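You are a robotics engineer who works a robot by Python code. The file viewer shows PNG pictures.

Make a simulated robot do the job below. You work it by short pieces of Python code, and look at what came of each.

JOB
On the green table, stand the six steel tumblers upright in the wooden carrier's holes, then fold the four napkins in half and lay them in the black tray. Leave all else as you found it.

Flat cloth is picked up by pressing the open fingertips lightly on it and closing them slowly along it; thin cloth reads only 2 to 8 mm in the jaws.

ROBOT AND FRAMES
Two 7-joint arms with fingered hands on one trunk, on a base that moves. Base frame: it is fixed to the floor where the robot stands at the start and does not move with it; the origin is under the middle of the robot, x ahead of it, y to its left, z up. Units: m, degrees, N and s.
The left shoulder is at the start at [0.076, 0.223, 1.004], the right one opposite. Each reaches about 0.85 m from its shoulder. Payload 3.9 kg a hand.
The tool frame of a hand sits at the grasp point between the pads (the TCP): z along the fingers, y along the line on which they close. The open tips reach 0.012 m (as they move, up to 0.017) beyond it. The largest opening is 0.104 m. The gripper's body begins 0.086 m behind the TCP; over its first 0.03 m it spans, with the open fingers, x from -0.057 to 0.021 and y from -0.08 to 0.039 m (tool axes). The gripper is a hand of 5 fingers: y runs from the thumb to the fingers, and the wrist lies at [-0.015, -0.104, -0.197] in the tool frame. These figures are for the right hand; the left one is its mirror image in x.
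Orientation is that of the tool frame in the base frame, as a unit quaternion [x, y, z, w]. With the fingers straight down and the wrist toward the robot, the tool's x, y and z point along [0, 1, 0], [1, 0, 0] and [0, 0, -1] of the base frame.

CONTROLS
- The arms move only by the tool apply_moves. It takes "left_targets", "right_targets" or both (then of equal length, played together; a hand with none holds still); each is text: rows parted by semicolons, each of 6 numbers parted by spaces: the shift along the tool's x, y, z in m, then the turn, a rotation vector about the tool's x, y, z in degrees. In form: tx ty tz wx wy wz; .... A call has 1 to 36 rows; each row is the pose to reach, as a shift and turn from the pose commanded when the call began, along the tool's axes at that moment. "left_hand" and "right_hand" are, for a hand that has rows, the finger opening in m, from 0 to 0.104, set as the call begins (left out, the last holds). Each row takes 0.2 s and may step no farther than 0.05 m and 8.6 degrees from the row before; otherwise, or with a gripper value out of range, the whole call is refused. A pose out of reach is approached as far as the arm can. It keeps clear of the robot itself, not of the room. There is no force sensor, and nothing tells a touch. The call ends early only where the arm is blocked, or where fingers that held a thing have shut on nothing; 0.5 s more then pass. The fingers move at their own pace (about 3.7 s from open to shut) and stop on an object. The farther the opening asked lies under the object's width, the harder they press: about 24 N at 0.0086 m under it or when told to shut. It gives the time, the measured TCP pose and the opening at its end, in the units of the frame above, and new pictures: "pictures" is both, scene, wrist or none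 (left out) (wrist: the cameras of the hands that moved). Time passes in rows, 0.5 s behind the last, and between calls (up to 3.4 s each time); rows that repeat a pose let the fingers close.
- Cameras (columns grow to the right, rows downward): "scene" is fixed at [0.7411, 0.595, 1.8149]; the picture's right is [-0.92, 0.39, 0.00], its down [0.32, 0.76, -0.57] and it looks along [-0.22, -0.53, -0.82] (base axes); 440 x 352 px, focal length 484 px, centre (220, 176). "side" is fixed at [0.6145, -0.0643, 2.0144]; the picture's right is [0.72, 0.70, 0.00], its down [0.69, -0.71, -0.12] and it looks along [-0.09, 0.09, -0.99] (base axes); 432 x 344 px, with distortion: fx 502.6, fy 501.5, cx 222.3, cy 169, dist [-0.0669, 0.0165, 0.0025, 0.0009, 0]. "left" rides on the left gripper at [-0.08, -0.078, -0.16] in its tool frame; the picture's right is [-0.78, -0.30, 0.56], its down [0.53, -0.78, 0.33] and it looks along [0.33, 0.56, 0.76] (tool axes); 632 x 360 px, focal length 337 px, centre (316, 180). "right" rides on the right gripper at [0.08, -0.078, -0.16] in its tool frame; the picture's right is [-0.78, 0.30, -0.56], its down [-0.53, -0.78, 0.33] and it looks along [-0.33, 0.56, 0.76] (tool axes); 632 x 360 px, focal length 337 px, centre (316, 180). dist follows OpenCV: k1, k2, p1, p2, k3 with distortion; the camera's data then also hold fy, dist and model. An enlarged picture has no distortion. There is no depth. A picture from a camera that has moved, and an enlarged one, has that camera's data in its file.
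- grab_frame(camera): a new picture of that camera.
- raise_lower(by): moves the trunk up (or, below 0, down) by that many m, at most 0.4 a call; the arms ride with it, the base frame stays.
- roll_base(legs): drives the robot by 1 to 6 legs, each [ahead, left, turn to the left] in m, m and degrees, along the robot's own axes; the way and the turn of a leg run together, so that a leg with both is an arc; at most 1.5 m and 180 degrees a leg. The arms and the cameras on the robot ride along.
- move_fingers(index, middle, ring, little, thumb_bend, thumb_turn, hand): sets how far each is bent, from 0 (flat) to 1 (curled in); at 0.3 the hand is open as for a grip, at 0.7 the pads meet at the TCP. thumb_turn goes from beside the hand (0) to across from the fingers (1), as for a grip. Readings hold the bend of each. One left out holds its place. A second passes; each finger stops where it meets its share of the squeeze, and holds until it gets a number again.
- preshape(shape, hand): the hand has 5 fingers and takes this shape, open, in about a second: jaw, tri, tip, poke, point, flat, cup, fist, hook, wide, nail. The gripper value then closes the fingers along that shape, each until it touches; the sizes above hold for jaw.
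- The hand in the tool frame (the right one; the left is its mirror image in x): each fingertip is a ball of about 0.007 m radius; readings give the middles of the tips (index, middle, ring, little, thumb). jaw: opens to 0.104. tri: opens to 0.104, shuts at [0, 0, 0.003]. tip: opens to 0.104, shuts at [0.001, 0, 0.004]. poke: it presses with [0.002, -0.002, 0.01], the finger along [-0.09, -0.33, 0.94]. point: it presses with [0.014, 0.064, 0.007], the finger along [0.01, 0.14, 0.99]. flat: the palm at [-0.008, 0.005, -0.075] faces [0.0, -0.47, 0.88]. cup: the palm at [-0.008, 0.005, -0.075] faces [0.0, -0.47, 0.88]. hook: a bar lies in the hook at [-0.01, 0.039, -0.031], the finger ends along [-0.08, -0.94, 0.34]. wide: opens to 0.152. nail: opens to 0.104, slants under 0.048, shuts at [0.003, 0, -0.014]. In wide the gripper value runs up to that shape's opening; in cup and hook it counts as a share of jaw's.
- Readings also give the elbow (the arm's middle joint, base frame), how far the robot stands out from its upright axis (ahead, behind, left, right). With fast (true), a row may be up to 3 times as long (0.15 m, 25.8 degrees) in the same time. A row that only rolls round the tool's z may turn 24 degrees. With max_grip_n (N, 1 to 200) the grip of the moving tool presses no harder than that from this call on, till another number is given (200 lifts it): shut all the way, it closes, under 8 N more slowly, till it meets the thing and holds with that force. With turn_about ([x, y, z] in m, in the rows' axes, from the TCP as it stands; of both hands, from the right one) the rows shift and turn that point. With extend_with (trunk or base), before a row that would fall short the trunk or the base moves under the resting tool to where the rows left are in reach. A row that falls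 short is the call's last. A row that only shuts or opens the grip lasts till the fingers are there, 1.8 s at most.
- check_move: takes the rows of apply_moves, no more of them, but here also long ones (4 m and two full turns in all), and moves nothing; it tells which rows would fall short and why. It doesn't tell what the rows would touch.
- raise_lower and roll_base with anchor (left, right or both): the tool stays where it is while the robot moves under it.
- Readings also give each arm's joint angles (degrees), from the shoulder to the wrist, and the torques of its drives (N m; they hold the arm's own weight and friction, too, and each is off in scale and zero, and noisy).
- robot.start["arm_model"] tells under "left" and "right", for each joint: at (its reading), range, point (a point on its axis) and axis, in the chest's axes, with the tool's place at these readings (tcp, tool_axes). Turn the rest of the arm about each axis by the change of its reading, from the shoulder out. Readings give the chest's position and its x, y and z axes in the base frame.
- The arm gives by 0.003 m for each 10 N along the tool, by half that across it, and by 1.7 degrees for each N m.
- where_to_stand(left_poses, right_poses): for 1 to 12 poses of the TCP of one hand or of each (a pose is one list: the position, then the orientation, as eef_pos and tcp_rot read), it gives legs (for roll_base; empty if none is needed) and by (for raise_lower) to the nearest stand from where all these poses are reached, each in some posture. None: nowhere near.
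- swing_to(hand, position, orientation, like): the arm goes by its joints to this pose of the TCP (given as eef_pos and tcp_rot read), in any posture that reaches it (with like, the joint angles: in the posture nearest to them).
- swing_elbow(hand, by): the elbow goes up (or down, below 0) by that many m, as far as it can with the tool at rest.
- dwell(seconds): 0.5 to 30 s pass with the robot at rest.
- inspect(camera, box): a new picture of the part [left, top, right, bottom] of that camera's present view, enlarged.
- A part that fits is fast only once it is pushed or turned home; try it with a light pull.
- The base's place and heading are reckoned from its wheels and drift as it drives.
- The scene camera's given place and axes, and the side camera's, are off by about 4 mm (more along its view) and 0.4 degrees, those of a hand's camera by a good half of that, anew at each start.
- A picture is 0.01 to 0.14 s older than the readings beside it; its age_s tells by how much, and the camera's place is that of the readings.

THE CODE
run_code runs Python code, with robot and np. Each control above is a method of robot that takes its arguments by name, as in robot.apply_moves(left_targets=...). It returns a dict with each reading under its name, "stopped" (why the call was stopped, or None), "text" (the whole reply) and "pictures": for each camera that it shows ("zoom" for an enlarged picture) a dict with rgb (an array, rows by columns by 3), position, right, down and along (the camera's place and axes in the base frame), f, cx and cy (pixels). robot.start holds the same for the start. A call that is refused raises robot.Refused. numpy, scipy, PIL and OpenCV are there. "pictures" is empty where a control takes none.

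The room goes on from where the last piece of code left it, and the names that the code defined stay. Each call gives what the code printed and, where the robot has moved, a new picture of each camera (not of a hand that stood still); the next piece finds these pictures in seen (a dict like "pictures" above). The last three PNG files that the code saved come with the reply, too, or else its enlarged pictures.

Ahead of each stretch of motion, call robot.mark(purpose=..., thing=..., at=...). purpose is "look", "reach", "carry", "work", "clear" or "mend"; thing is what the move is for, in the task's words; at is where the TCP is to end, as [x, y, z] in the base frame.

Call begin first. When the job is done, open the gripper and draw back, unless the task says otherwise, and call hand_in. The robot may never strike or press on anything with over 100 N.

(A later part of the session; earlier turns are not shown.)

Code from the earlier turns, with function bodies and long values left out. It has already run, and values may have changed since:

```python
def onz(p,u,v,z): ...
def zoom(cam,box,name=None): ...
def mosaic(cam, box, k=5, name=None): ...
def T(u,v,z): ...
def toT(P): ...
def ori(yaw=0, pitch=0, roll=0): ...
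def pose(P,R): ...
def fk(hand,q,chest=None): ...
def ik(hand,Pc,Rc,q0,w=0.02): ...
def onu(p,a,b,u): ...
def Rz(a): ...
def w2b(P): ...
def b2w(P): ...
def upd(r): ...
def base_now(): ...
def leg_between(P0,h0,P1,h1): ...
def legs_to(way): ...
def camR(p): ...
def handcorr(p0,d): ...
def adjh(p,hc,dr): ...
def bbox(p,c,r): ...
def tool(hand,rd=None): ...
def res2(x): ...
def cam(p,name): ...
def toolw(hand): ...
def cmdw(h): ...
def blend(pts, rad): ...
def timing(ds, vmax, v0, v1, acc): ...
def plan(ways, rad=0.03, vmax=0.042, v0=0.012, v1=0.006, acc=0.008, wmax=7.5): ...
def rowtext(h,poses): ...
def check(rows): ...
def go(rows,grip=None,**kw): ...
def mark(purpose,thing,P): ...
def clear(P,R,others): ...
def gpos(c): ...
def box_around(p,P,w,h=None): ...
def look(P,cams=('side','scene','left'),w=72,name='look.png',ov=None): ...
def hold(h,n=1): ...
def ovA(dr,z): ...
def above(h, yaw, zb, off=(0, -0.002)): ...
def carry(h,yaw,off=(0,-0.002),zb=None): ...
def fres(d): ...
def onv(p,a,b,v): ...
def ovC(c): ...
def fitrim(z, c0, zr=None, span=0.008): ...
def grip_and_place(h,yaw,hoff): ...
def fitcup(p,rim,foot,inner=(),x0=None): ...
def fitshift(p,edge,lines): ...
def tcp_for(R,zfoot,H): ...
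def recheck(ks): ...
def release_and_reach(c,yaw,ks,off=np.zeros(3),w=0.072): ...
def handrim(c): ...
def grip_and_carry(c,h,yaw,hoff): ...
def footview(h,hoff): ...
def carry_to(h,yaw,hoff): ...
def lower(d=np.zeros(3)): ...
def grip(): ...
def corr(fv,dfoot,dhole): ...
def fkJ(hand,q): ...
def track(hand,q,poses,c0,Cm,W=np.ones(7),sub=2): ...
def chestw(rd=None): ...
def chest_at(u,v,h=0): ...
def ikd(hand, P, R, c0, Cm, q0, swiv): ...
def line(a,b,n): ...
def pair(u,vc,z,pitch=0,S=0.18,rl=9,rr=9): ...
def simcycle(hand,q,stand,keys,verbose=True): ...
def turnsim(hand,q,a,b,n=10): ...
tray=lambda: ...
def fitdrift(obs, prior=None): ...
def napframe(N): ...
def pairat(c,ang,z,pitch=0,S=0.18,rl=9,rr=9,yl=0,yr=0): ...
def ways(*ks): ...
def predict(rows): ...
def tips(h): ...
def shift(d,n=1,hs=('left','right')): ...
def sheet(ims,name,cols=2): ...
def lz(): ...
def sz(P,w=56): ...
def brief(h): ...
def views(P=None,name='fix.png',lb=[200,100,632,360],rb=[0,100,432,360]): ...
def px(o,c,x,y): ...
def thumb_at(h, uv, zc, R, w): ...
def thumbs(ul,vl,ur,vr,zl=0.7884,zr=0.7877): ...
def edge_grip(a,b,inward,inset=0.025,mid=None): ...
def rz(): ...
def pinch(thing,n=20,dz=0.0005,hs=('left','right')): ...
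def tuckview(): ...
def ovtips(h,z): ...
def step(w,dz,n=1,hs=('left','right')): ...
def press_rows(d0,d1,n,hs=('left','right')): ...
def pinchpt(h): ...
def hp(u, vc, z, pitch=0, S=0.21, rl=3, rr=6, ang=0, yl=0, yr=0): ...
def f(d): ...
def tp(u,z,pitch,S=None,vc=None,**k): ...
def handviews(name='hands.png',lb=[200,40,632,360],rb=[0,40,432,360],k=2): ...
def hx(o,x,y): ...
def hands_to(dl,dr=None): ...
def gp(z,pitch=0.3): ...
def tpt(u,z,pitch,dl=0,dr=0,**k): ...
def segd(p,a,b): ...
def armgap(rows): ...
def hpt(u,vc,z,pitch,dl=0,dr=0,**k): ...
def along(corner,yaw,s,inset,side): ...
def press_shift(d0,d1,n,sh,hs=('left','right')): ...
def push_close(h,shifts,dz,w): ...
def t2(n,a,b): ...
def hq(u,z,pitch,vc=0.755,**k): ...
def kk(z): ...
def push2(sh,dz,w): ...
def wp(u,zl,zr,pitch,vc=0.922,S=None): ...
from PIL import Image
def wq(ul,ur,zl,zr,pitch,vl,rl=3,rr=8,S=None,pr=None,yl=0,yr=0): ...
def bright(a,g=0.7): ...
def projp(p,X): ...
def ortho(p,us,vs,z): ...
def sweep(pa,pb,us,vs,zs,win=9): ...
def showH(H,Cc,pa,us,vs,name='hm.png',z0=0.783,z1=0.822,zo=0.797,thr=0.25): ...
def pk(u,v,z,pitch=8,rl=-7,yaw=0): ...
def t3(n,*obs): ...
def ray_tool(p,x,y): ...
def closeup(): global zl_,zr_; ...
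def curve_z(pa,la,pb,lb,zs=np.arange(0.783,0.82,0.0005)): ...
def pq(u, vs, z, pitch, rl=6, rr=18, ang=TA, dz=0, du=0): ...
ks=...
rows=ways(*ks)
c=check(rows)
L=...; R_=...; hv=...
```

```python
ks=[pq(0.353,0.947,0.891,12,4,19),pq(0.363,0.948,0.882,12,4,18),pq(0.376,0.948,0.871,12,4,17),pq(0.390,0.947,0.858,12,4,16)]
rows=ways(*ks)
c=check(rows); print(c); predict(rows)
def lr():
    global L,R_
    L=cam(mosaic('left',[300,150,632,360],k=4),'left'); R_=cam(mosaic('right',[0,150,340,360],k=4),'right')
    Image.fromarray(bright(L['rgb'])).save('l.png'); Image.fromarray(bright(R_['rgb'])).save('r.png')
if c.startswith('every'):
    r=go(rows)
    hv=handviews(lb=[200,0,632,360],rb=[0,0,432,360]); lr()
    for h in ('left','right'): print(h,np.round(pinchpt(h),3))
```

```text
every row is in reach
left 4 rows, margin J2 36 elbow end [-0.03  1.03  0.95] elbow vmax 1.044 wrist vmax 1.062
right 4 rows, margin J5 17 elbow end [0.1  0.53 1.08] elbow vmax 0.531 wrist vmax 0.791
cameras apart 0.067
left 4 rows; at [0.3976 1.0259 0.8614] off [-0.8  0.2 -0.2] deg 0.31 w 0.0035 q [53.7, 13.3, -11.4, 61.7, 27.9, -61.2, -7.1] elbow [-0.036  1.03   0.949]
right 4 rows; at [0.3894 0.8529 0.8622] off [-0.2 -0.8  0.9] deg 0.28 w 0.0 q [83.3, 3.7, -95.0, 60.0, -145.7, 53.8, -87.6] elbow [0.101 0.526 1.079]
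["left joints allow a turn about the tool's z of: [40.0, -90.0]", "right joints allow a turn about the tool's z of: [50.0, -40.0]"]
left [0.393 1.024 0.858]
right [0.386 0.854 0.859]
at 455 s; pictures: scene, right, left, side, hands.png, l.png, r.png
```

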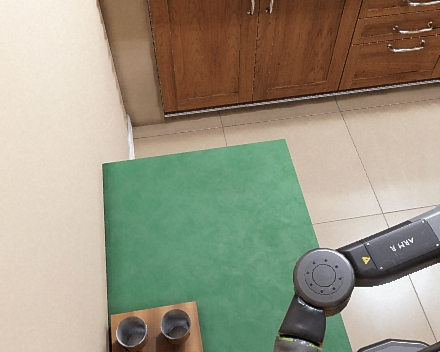

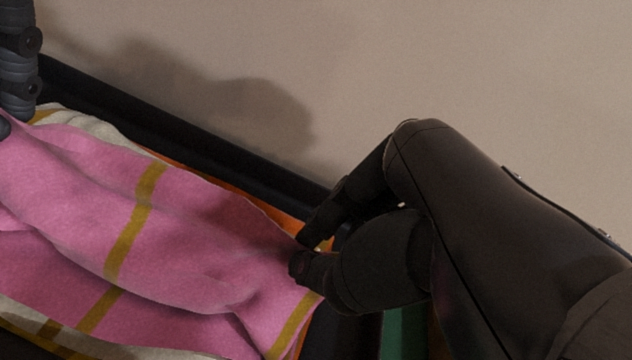

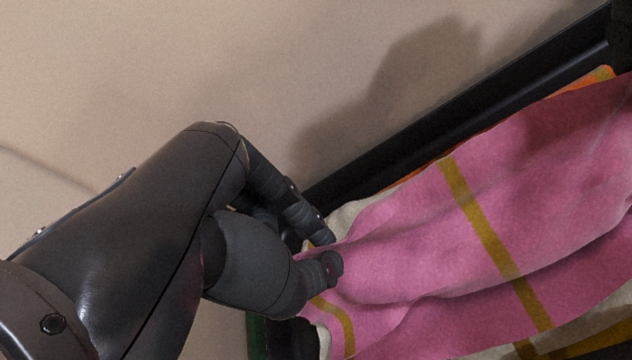

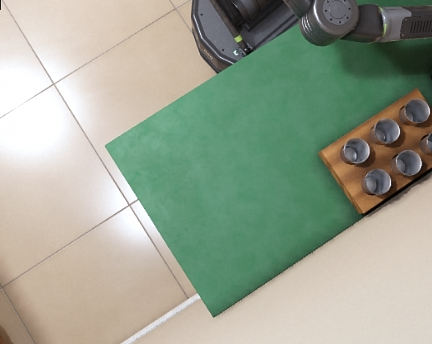

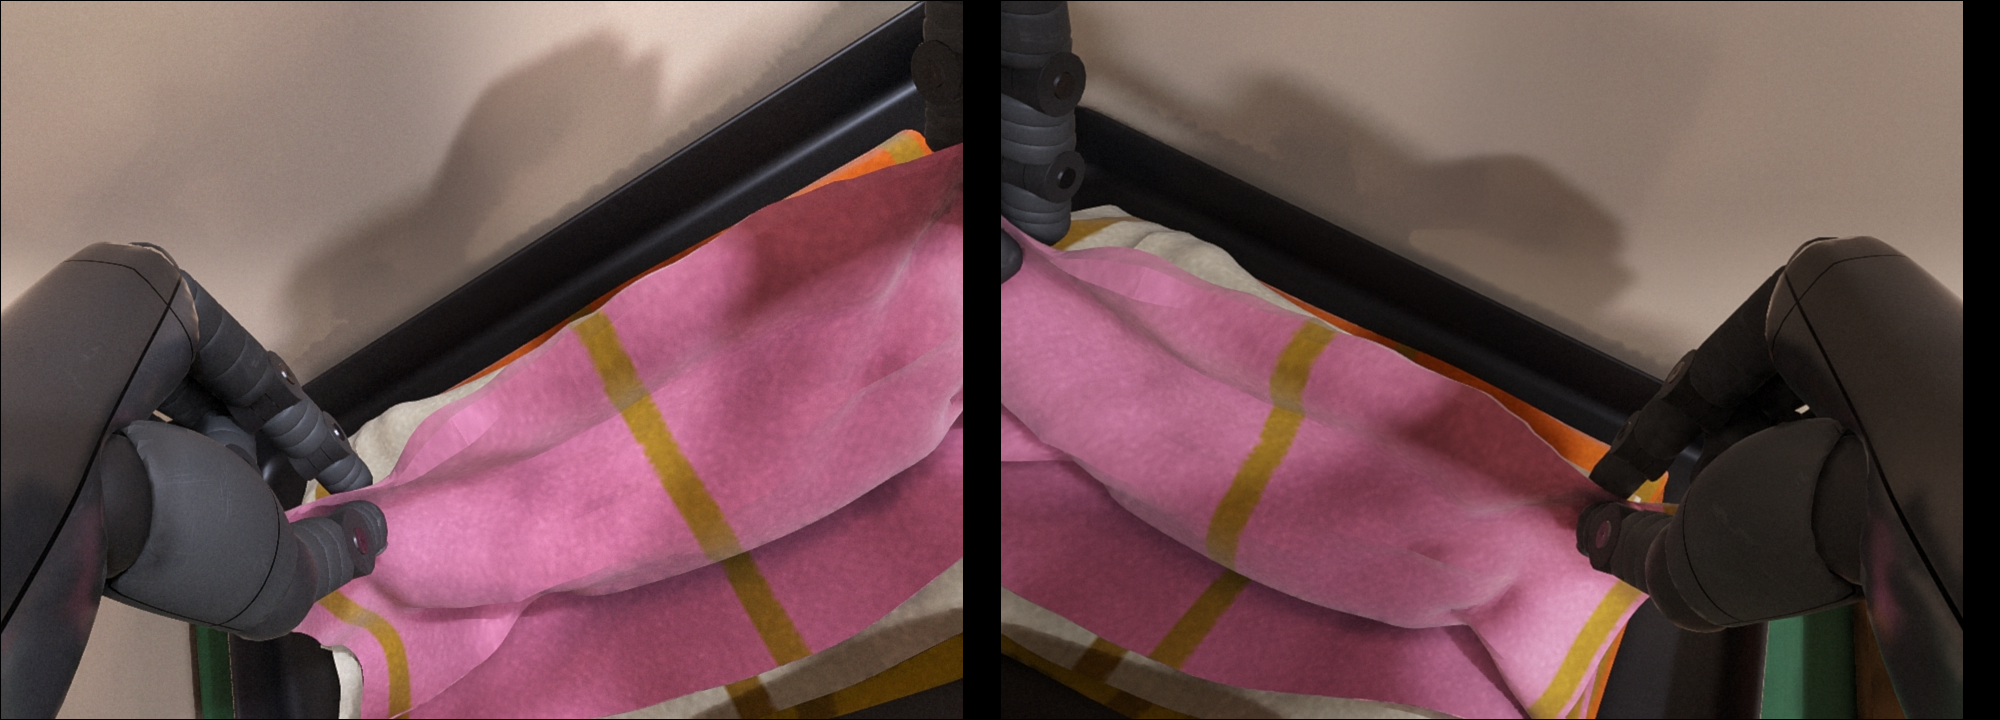

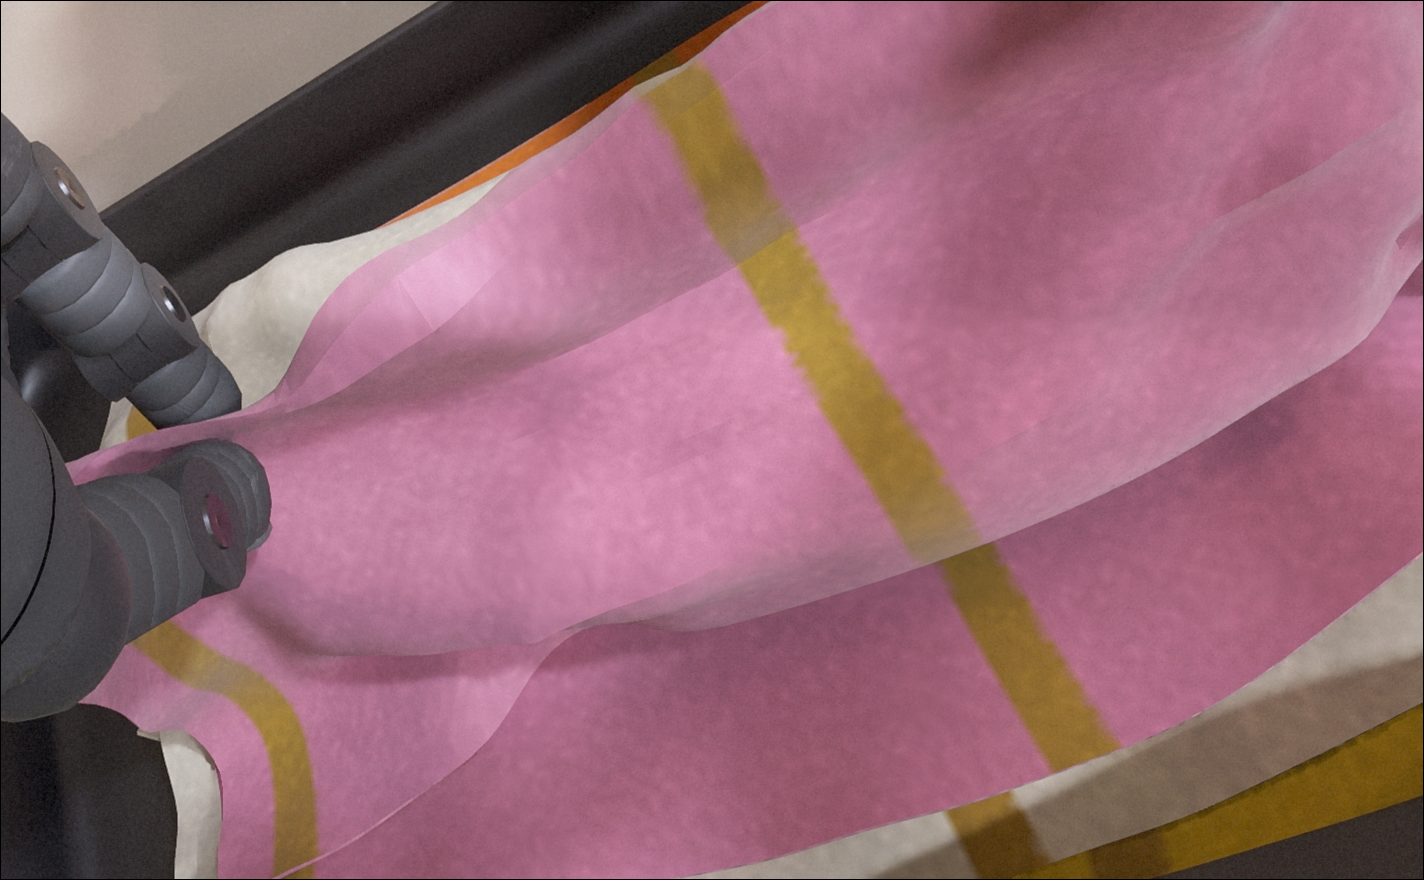

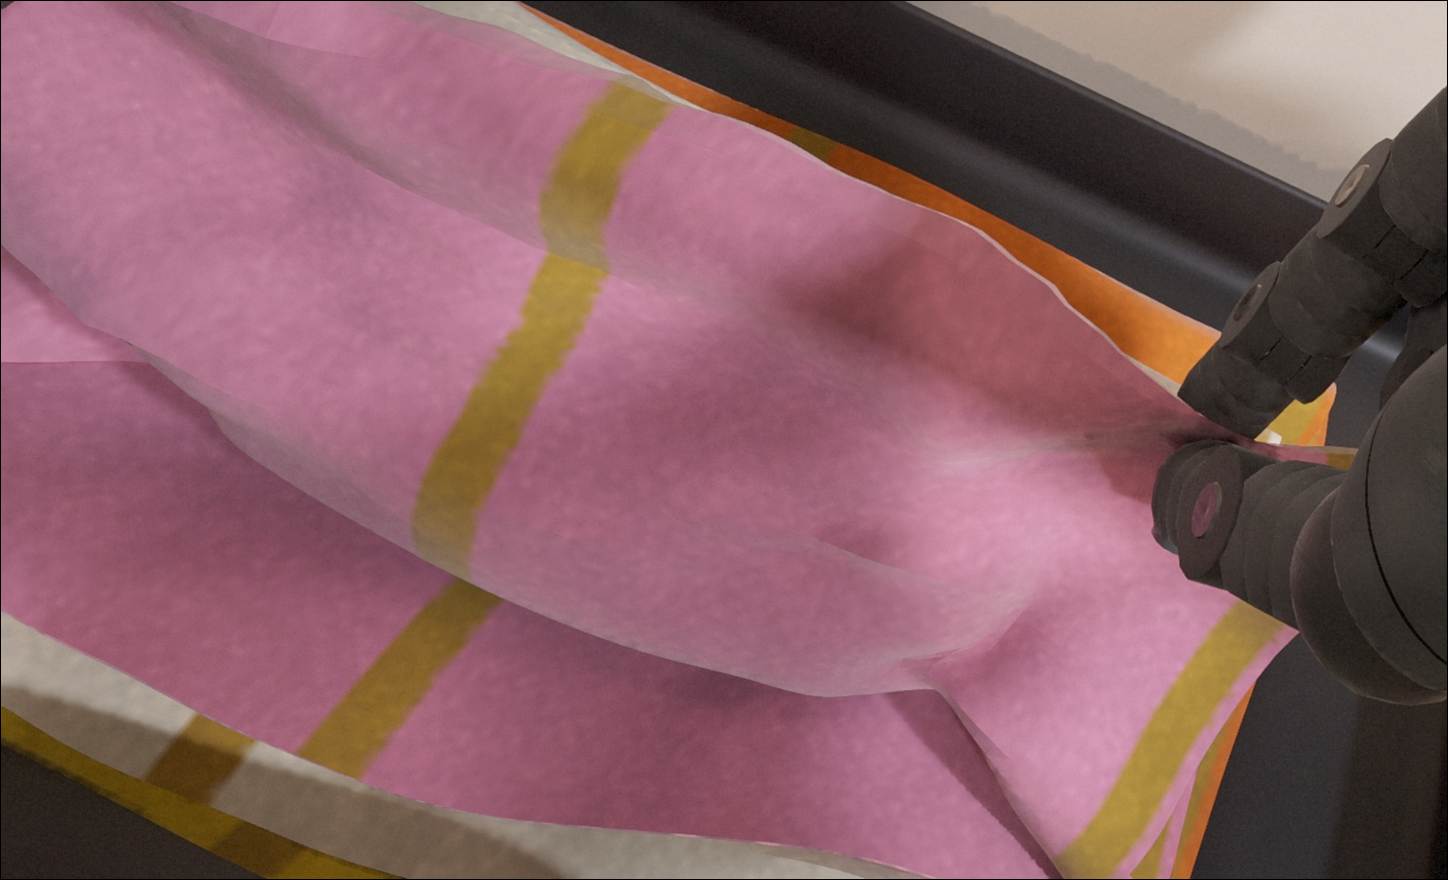

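```python
t2('lower mid',(L,1085,760),(R_,330,765))
t2('top silhouette mid',(L,950,553),(R_,443,568))
t2('lower stripe at silhouette',(L,968,553),(R_,478,588))
t2('crease mid',(L,765,247),(R_,577,258))
t2('ridge mid',(L,668,80),(R_,642,90))
t2('left notch',(L,570,632),(R_,140,358))
t2('right notch',(L,1415,275),(R_,940,688))
print(np.round(toT(onz(L,300,865,0.80)),3),np.round(toT(onz(L,490,742,0.80)),3),np.round(toT(onz(R_,1060,878,0.80)),3))
```

```text
lower mid [0.3298 0.95   0.792 ] [0.0008, 0.0008]
top silhouette mid [0.3539 0.9489 0.806 ] [0.001, 0.001]
lower stripe at silhouette [0.3573 0.9463 0.7937] [0.001, 0.001]
crease mid [0.3827 0.9469 0.8469] [0.0005, 0.0005]
ridge mid [0.3951 0.9458 0.8704] [0.0005, 0.0005]
left notch [0.3653 0.9984 0.8111] [0.0013, 0.0013]
right notch [0.3701 0.8753 0.7806] [0.0006, 0.0006]
[0.359 1.056 0.8  ] [0.362 1.019 0.8  ] [0.343 0.85  0.8  ]
at 455 s; pictures: none, as the robot has not moved
```

```python
ks=[pq(0.378,0.947,0.874,12,4,17),pq(0.362,0.947,0.892,12,4,18),pq(0.346,0.947,0.906,12,4,19),pq(0.335,0.947,0.913,12,4,19),pq(0.331,0.947,0.914,12,4,19)]
rows=ways(*ks)
c=check(rows); print(c); predict(rows)
if c.startswith('every'):
    mark('mend','pink napkin',rows['right'][-1][0])
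    r=go(rows)
    hv=handviews(lb=[200,0,632,360],rb=[0,0,432,360]); lr()
    for h in ('left','right'): print(h,np.round(pinchpt(h),3))
```

```text
every row is in reach
left 5 rows, margin J2 37 elbow end [-0.06  1.05  0.93] elbow vmax 1.053 wrist vmax 1.061
right 5 rows, margin J5 18 elbow end [0.11 0.49 1.1 ] elbow vmax 0.518 wrist vmax 0.788
cameras apart 0.07
left 5 rows; at [0.3385 1.0259 0.918 ] off [-0.9  0.1  0.4] deg 0.23 w 0.0035 q [48.3, 17.7, -9.4, 83.5, 28.6, -75.9, -0.5] elbow [-0.063  1.052  0.931]
right 5 rows; at [0.3302 0.8525 0.918 ] off [-0.5 -1.   0.8] deg 0.36 w 0.0 q [87.6, 10.5, -92.9, 81.0, -145.9, 65.4, -80.3] elbow [0.108 0.488 1.104]
["left joints allow a turn about the tool's z of: [80.0, -130.0]", "right joints allow a turn about the tool's z of: [80.0, -60.0]"]
left [0.333 1.024 0.914]
right [0.327 0.854 0.915]
at 457 s; pictures: scene, right, left, side, hands.png, l.png, r.png
```

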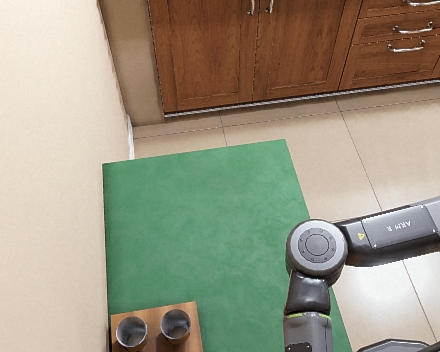

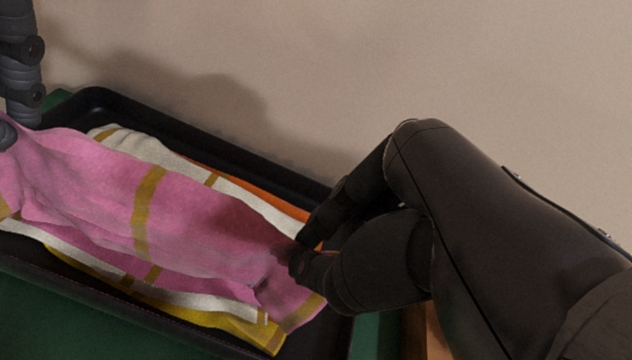

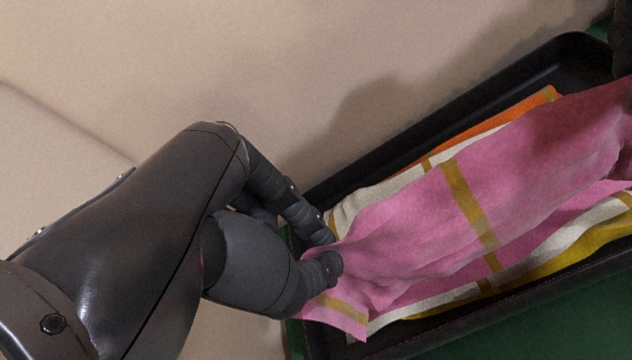

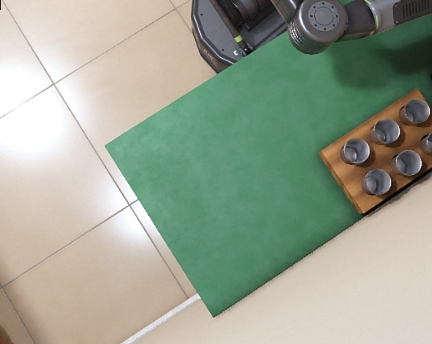

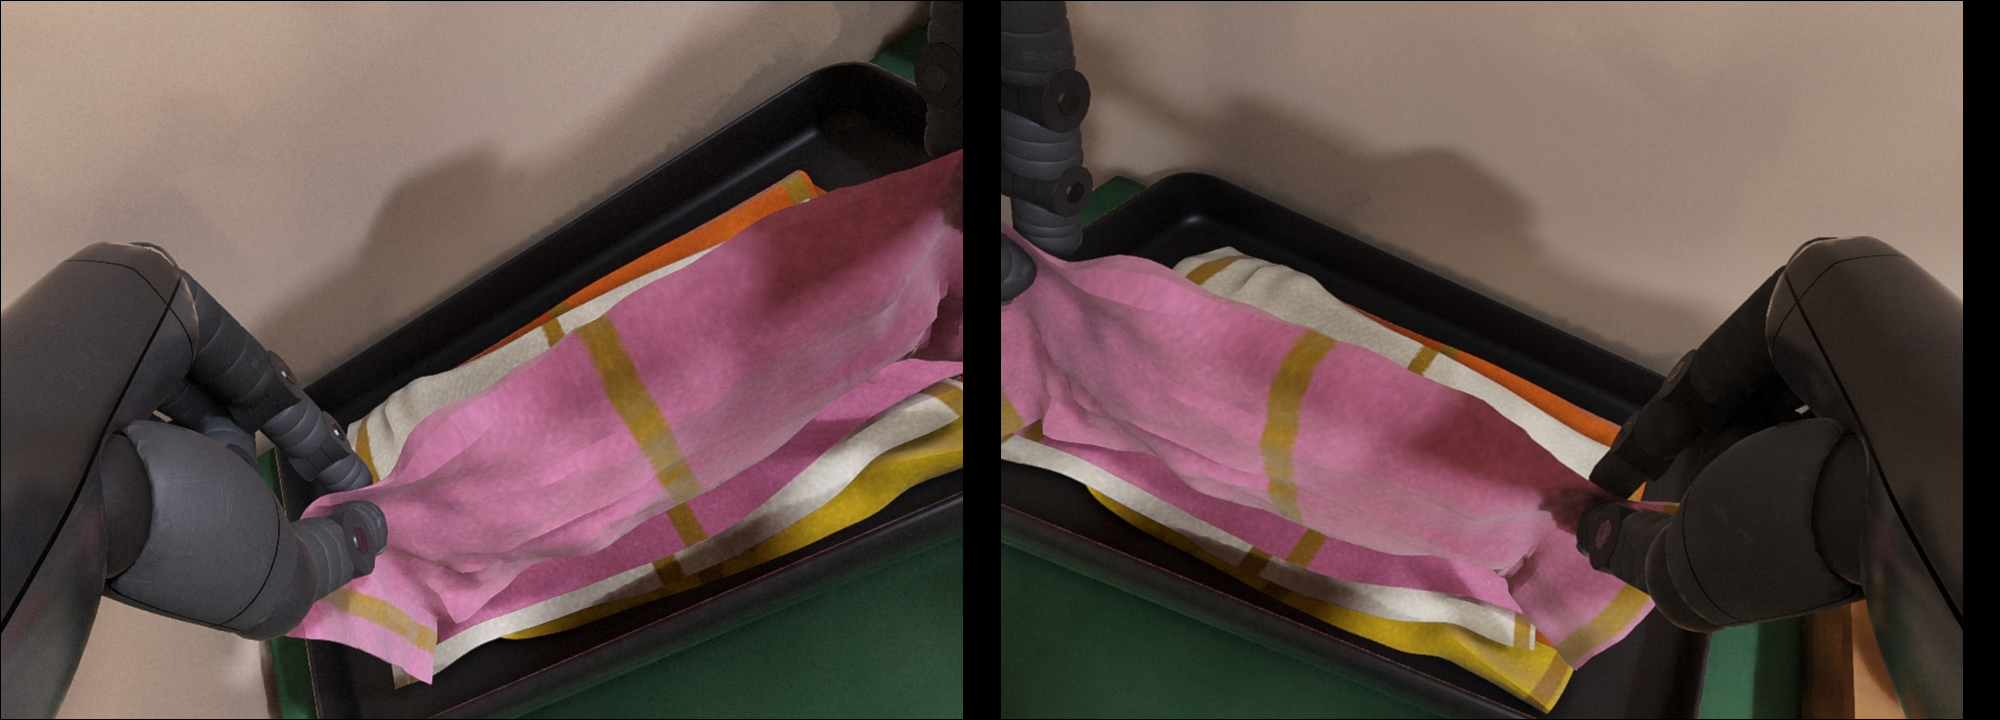

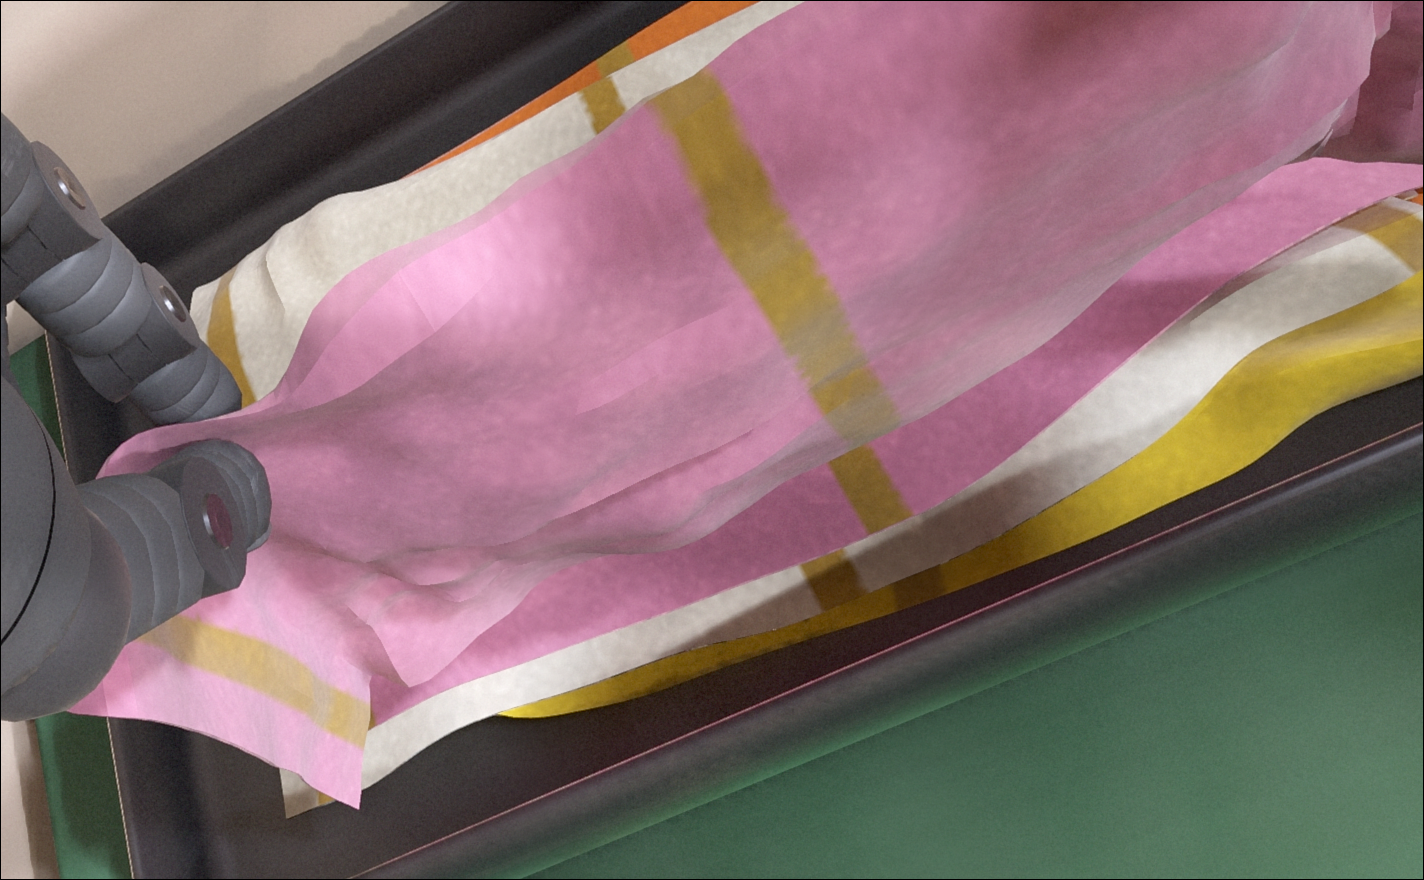

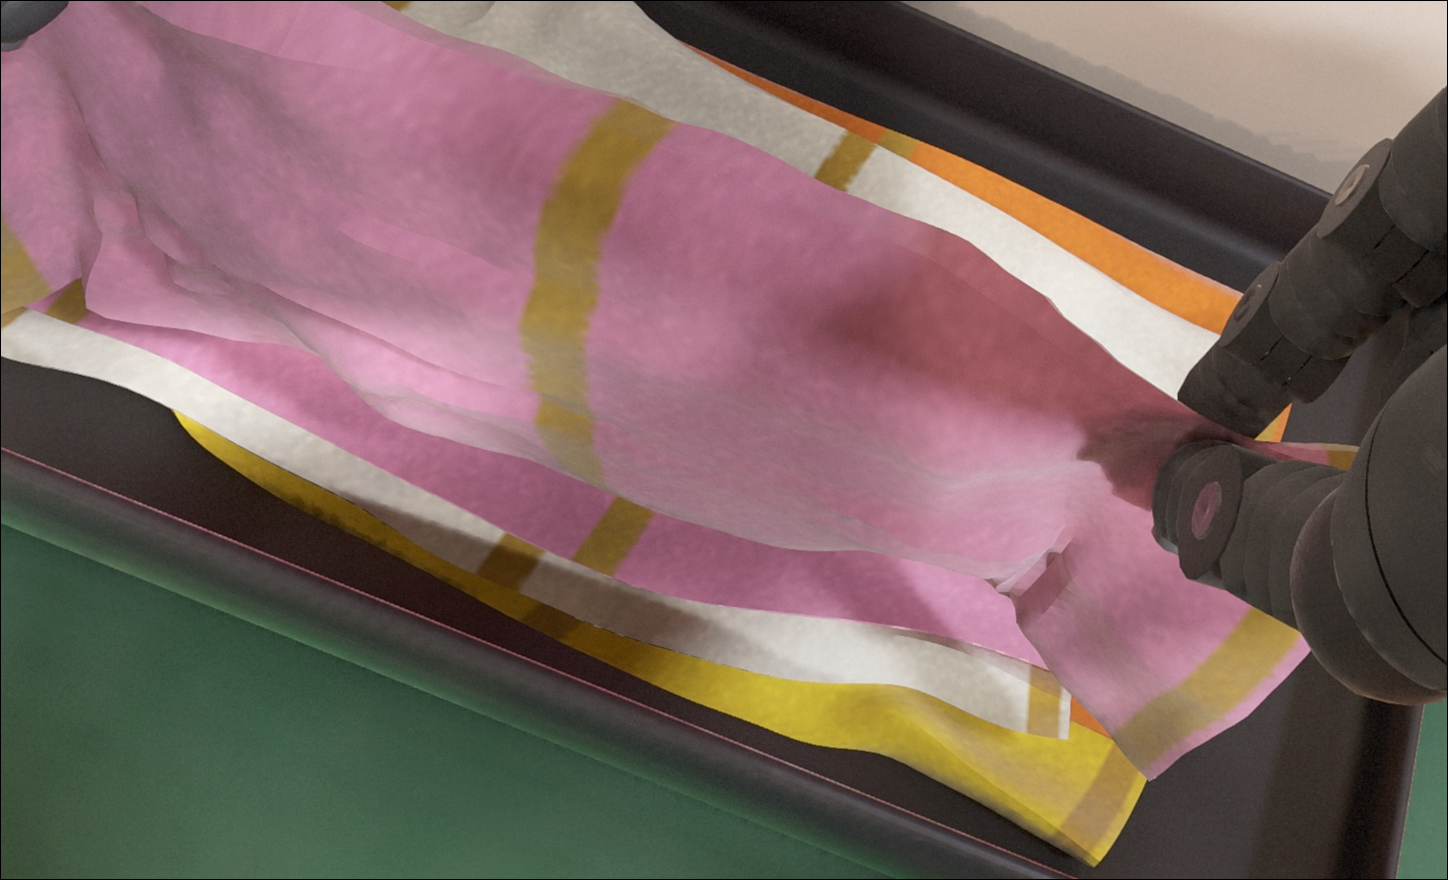

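```python
t2('top sil mid',(L,868,436),(R_,583,478))
t2('lower mid',(L,890,527),(R_,592,568))
t2('left wave',(L,410,685),(R_,88,308))
t2('wave2',(L,690,545),(R_,385,415))
t2('left stripe edge',(L,366,725),(R_,25,300))
t2('wr',(L,850,378),(R_,562,402))
a=cam(zoom('left',[440,215,545,275]),'left'); b=cam(zoom('right',[85,230,190,290]),'right')
sheet([bright(a['rgb']),bright(b['rgb'])],'film.png'); print(a['rgb'].shape)
```

```text
top sil mid [0.322  0.9471 0.8455] [0.0009, 0.0009]
lower mid [0.3296 0.9506 0.7913] [0.0008, 0.0008]
left wave [0.3257 1.035  0.8347] [0.001, 0.001]
wave2 [0.3194 0.9789 0.8476] [0.0005, 0.0005]
left stripe edge [0.3262 1.0481 0.8278] [0.0009, 0.0009]
wr [0.3156 0.9464 0.8794] [0.0001, 0.0001]
(360, 632, 3)
at 457 s; pictures: film.png
```

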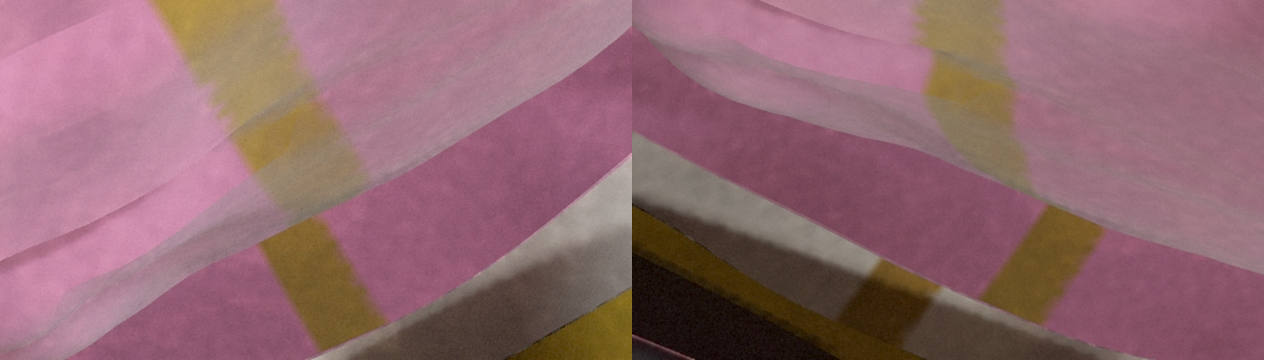

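```python
ks=[pq(0.333,0.948,0.903,12,4,19),pq(0.336,0.949,0.891,12,4,18),pq(0.340,0.949,0.880,12,4,18),pq(0.345,0.949,0.870,12,4,17)]
rows=ways(*ks)
c=check(rows); print(c); predict(rows)
if c.startswith('every'):
    mark('work','pink napkin',rows['right'][-1][0])
    r=go(rows)
    hv=handviews(lb=[200,0,632,360],rb=[0,0,432,360]); lr()
    for h in ('left','right'): print(h,np.round(pinchpt(h),3))
```

```text
every row is in reach
left 4 rows, margin J2 39 elbow end [-0.07  1.05  0.92] elbow vmax 1.052 wrist vmax 1.063
right 4 rows, margin J5 16 elbow end [0.1  0.51 1.08] elbow vmax 0.507 wrist vmax 0.790
cameras apart 0.07
left 4 rows; at [0.3523 1.0277 0.8745] off [-1.2  0.   0.9] deg 0.23 w 0.0035 q [46.5, 16.7, -10.0, 77.4, 28.2, -68.7, -3.1] elbow [-0.068  1.046  0.922]
right 4 rows; at [0.3441 0.8541 0.8733] off [-0.7 -1.4 -0. ] deg 0.22 w 0.0 q [84.1, 7.8, -95.3, 74.1, -148.4, 61.3, -80.5] elbow [0.104 0.503 1.084]
["left joints allow a turn about the tool's z of: [70.0, -120.0]", "right joints allow a turn about the tool's z of: [70.0, -110.0]"]
left [0.347 1.026 0.871]
right [0.341 0.856 0.87 ]
at 459 s; pictures: scene, right, left, side, hands.png, l.png, r.png
```

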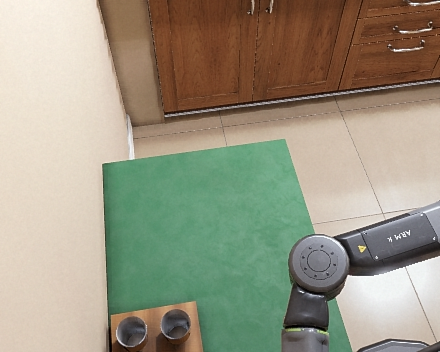

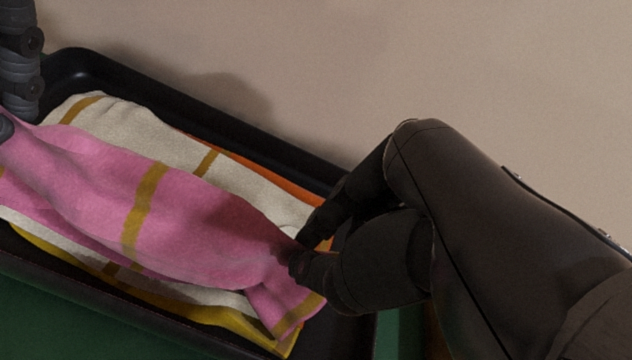

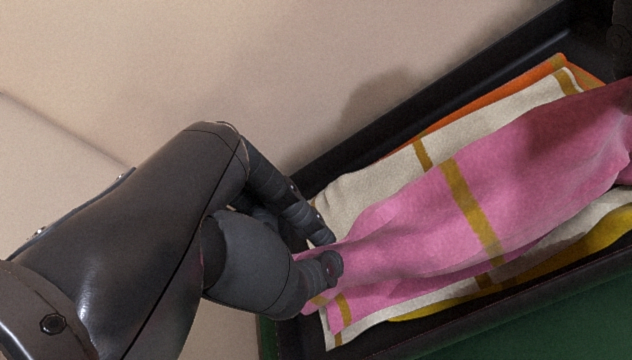

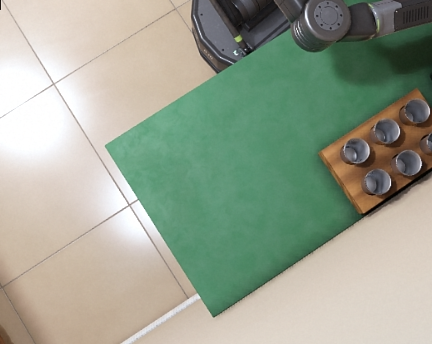

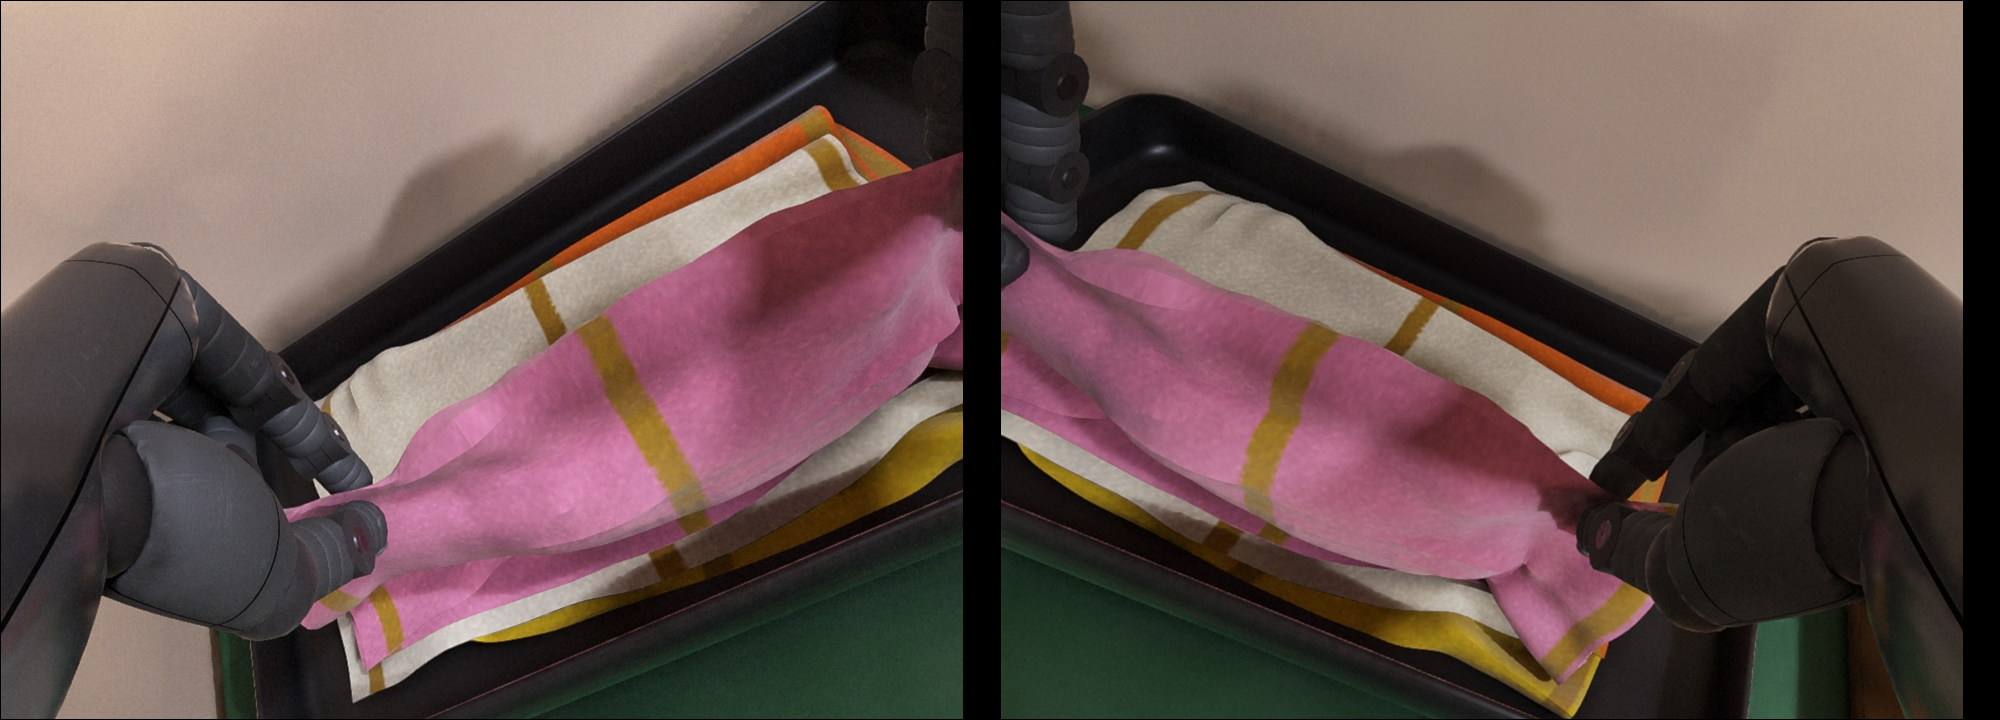

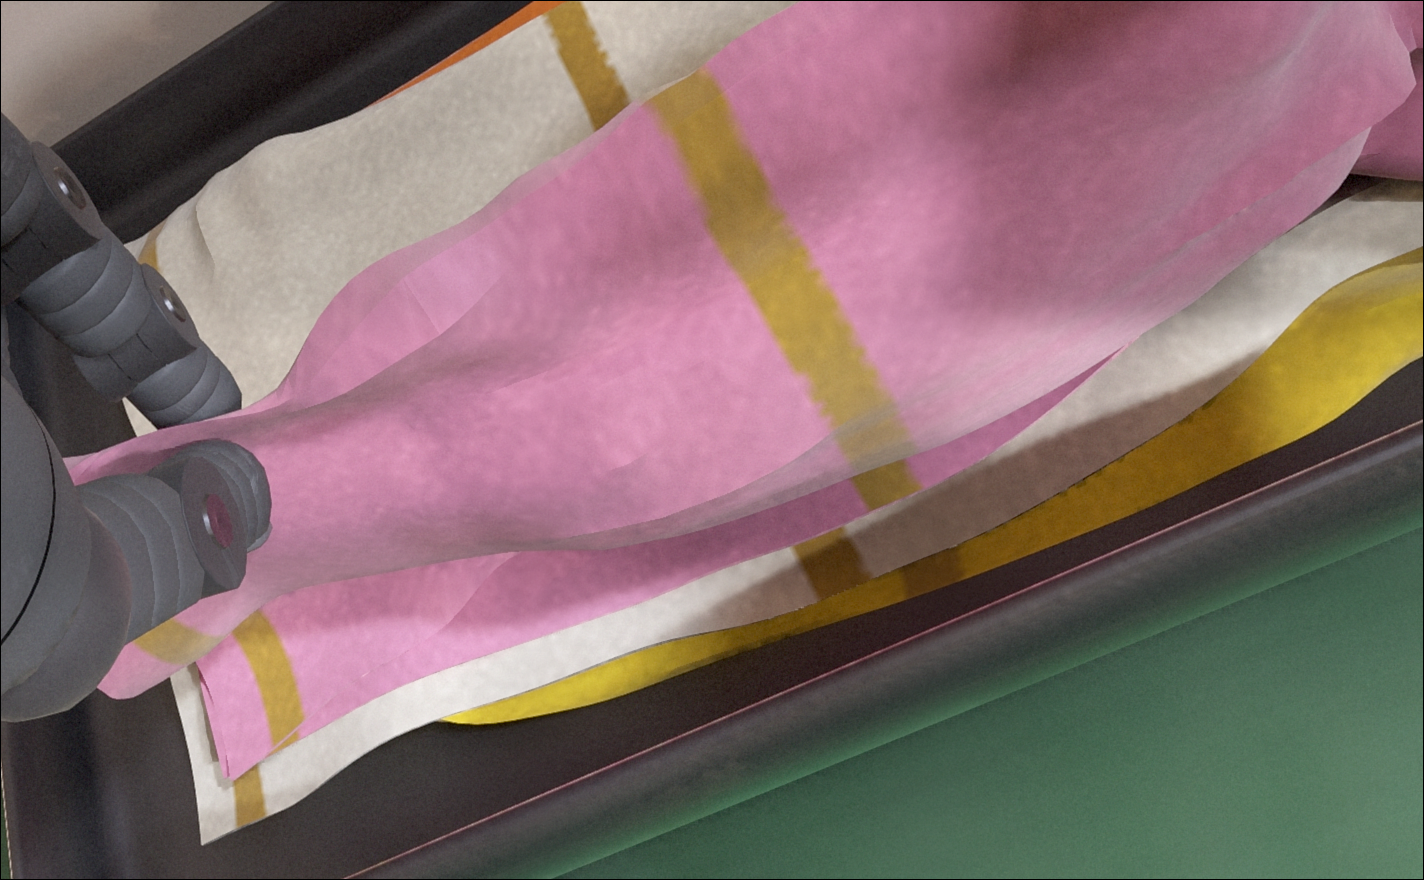

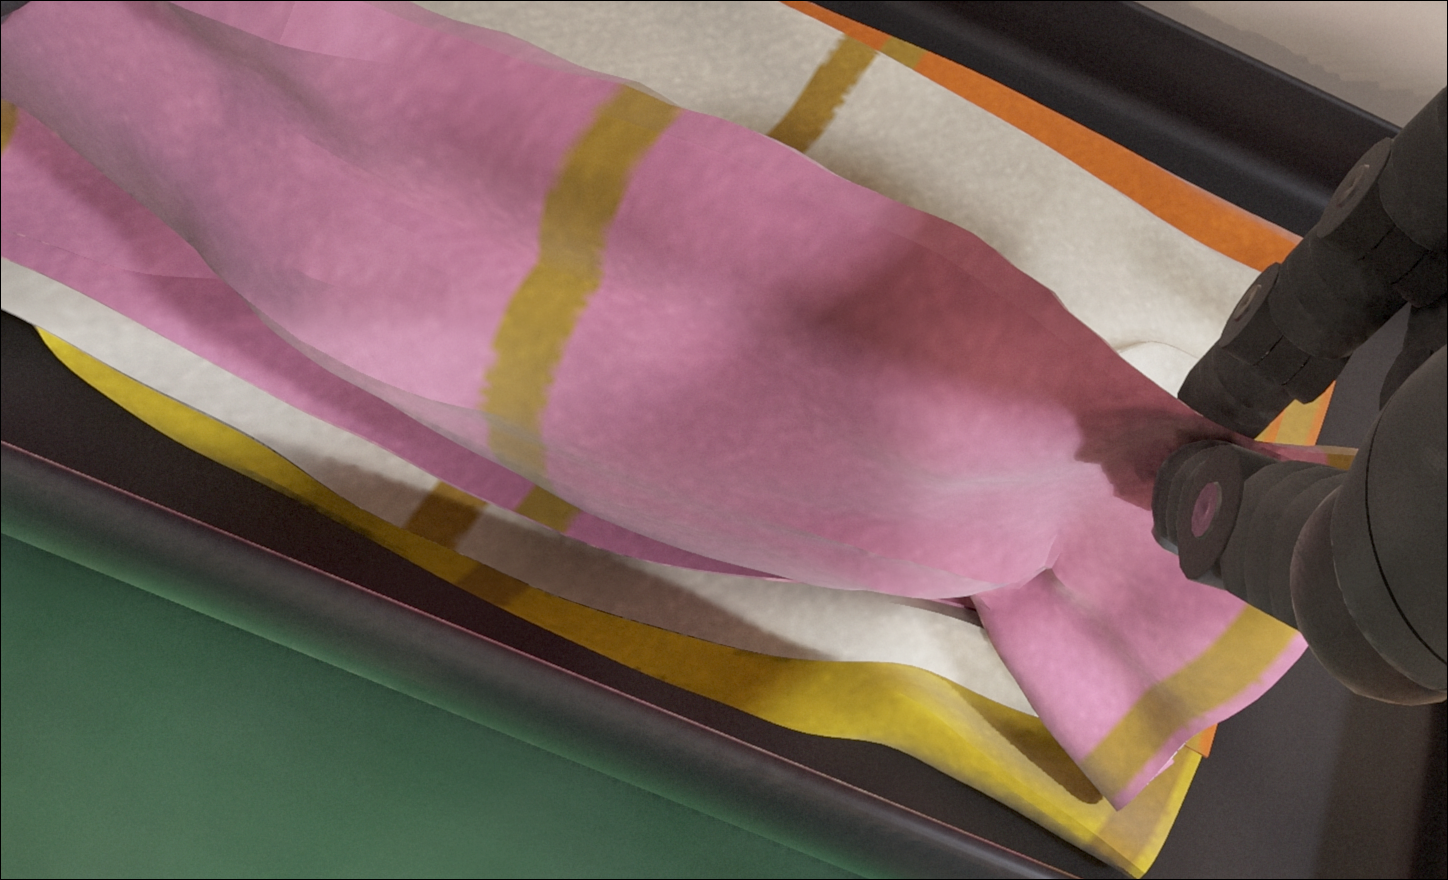

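```python
ks=[pq(0.356,0.949,0.868,12,4,17),pq(0.371,0.949,0.861,12,4,17),pq(0.386,0.948,0.851,12,4,17),pq(0.399,0.947,0.840,12,4,17)]
rows=ways(*ks)
c=check(rows); print(c); predict(rows)
if c.startswith('every'):
    r=go(rows)
    hv=handviews(lb=[200,0,632,360],rb=[0,0,432,360]); lr()
    for h in ('left','right'): print(h,np.round(pinchpt(h),3),np.round(tips(h),3).tolist())
```

```text
every row is in reach
left 4 rows, margin J2 35 elbow end [-0.03  1.03  0.95] elbow vmax 1.043 wrist vmax 1.063
right 4 rows, margin J5 16 elbow end [0.1  0.54 1.07] elbow vmax 0.537 wrist vmax 0.790
cameras apart 0.07
left 4 rows; at [0.4066 1.0255 0.8449] off [-0.9 -0.3  1.3] deg 0.31 w 0.0035 q [54.6, 12.4, -11.8, 56.8, 28.3, -57.6, -8.6] elbow [-0.032  1.026  0.953]
right 4 rows; at [0.3981 0.8524 0.8439] off [-0.6 -1.1  0.6] deg 0.23 w 0.0 q [81.7, 2.6, -95.8, 55.7, -145.8, 49.6, -87.7] elbow [0.098 0.532 1.07 ]
["left joints allow a turn about the tool's z of: [40.0, -80.0]", "right joints allow a turn about the tool's z of: [40.0, -40.0]"]
left [0.402 1.023 0.841] [[0.409, 1.022, 0.842], [0.394, 1.038, 0.902], [0.39, 1.056, 0.906], [0.389, 1.068, 0.91], [0.394, 1.025, 0.84]]
right [0.395 0.854 0.841] [[0.401, 0.855, 0.842], [0.384, 0.829, 0.891], [0.38, 0.811, 0.893], [0.378, 0.799, 0.895], [0.388, 0.853, 0.839]]
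at 460 s; pictures: scene, right, left, side, hands.png, l.png, r.png
```

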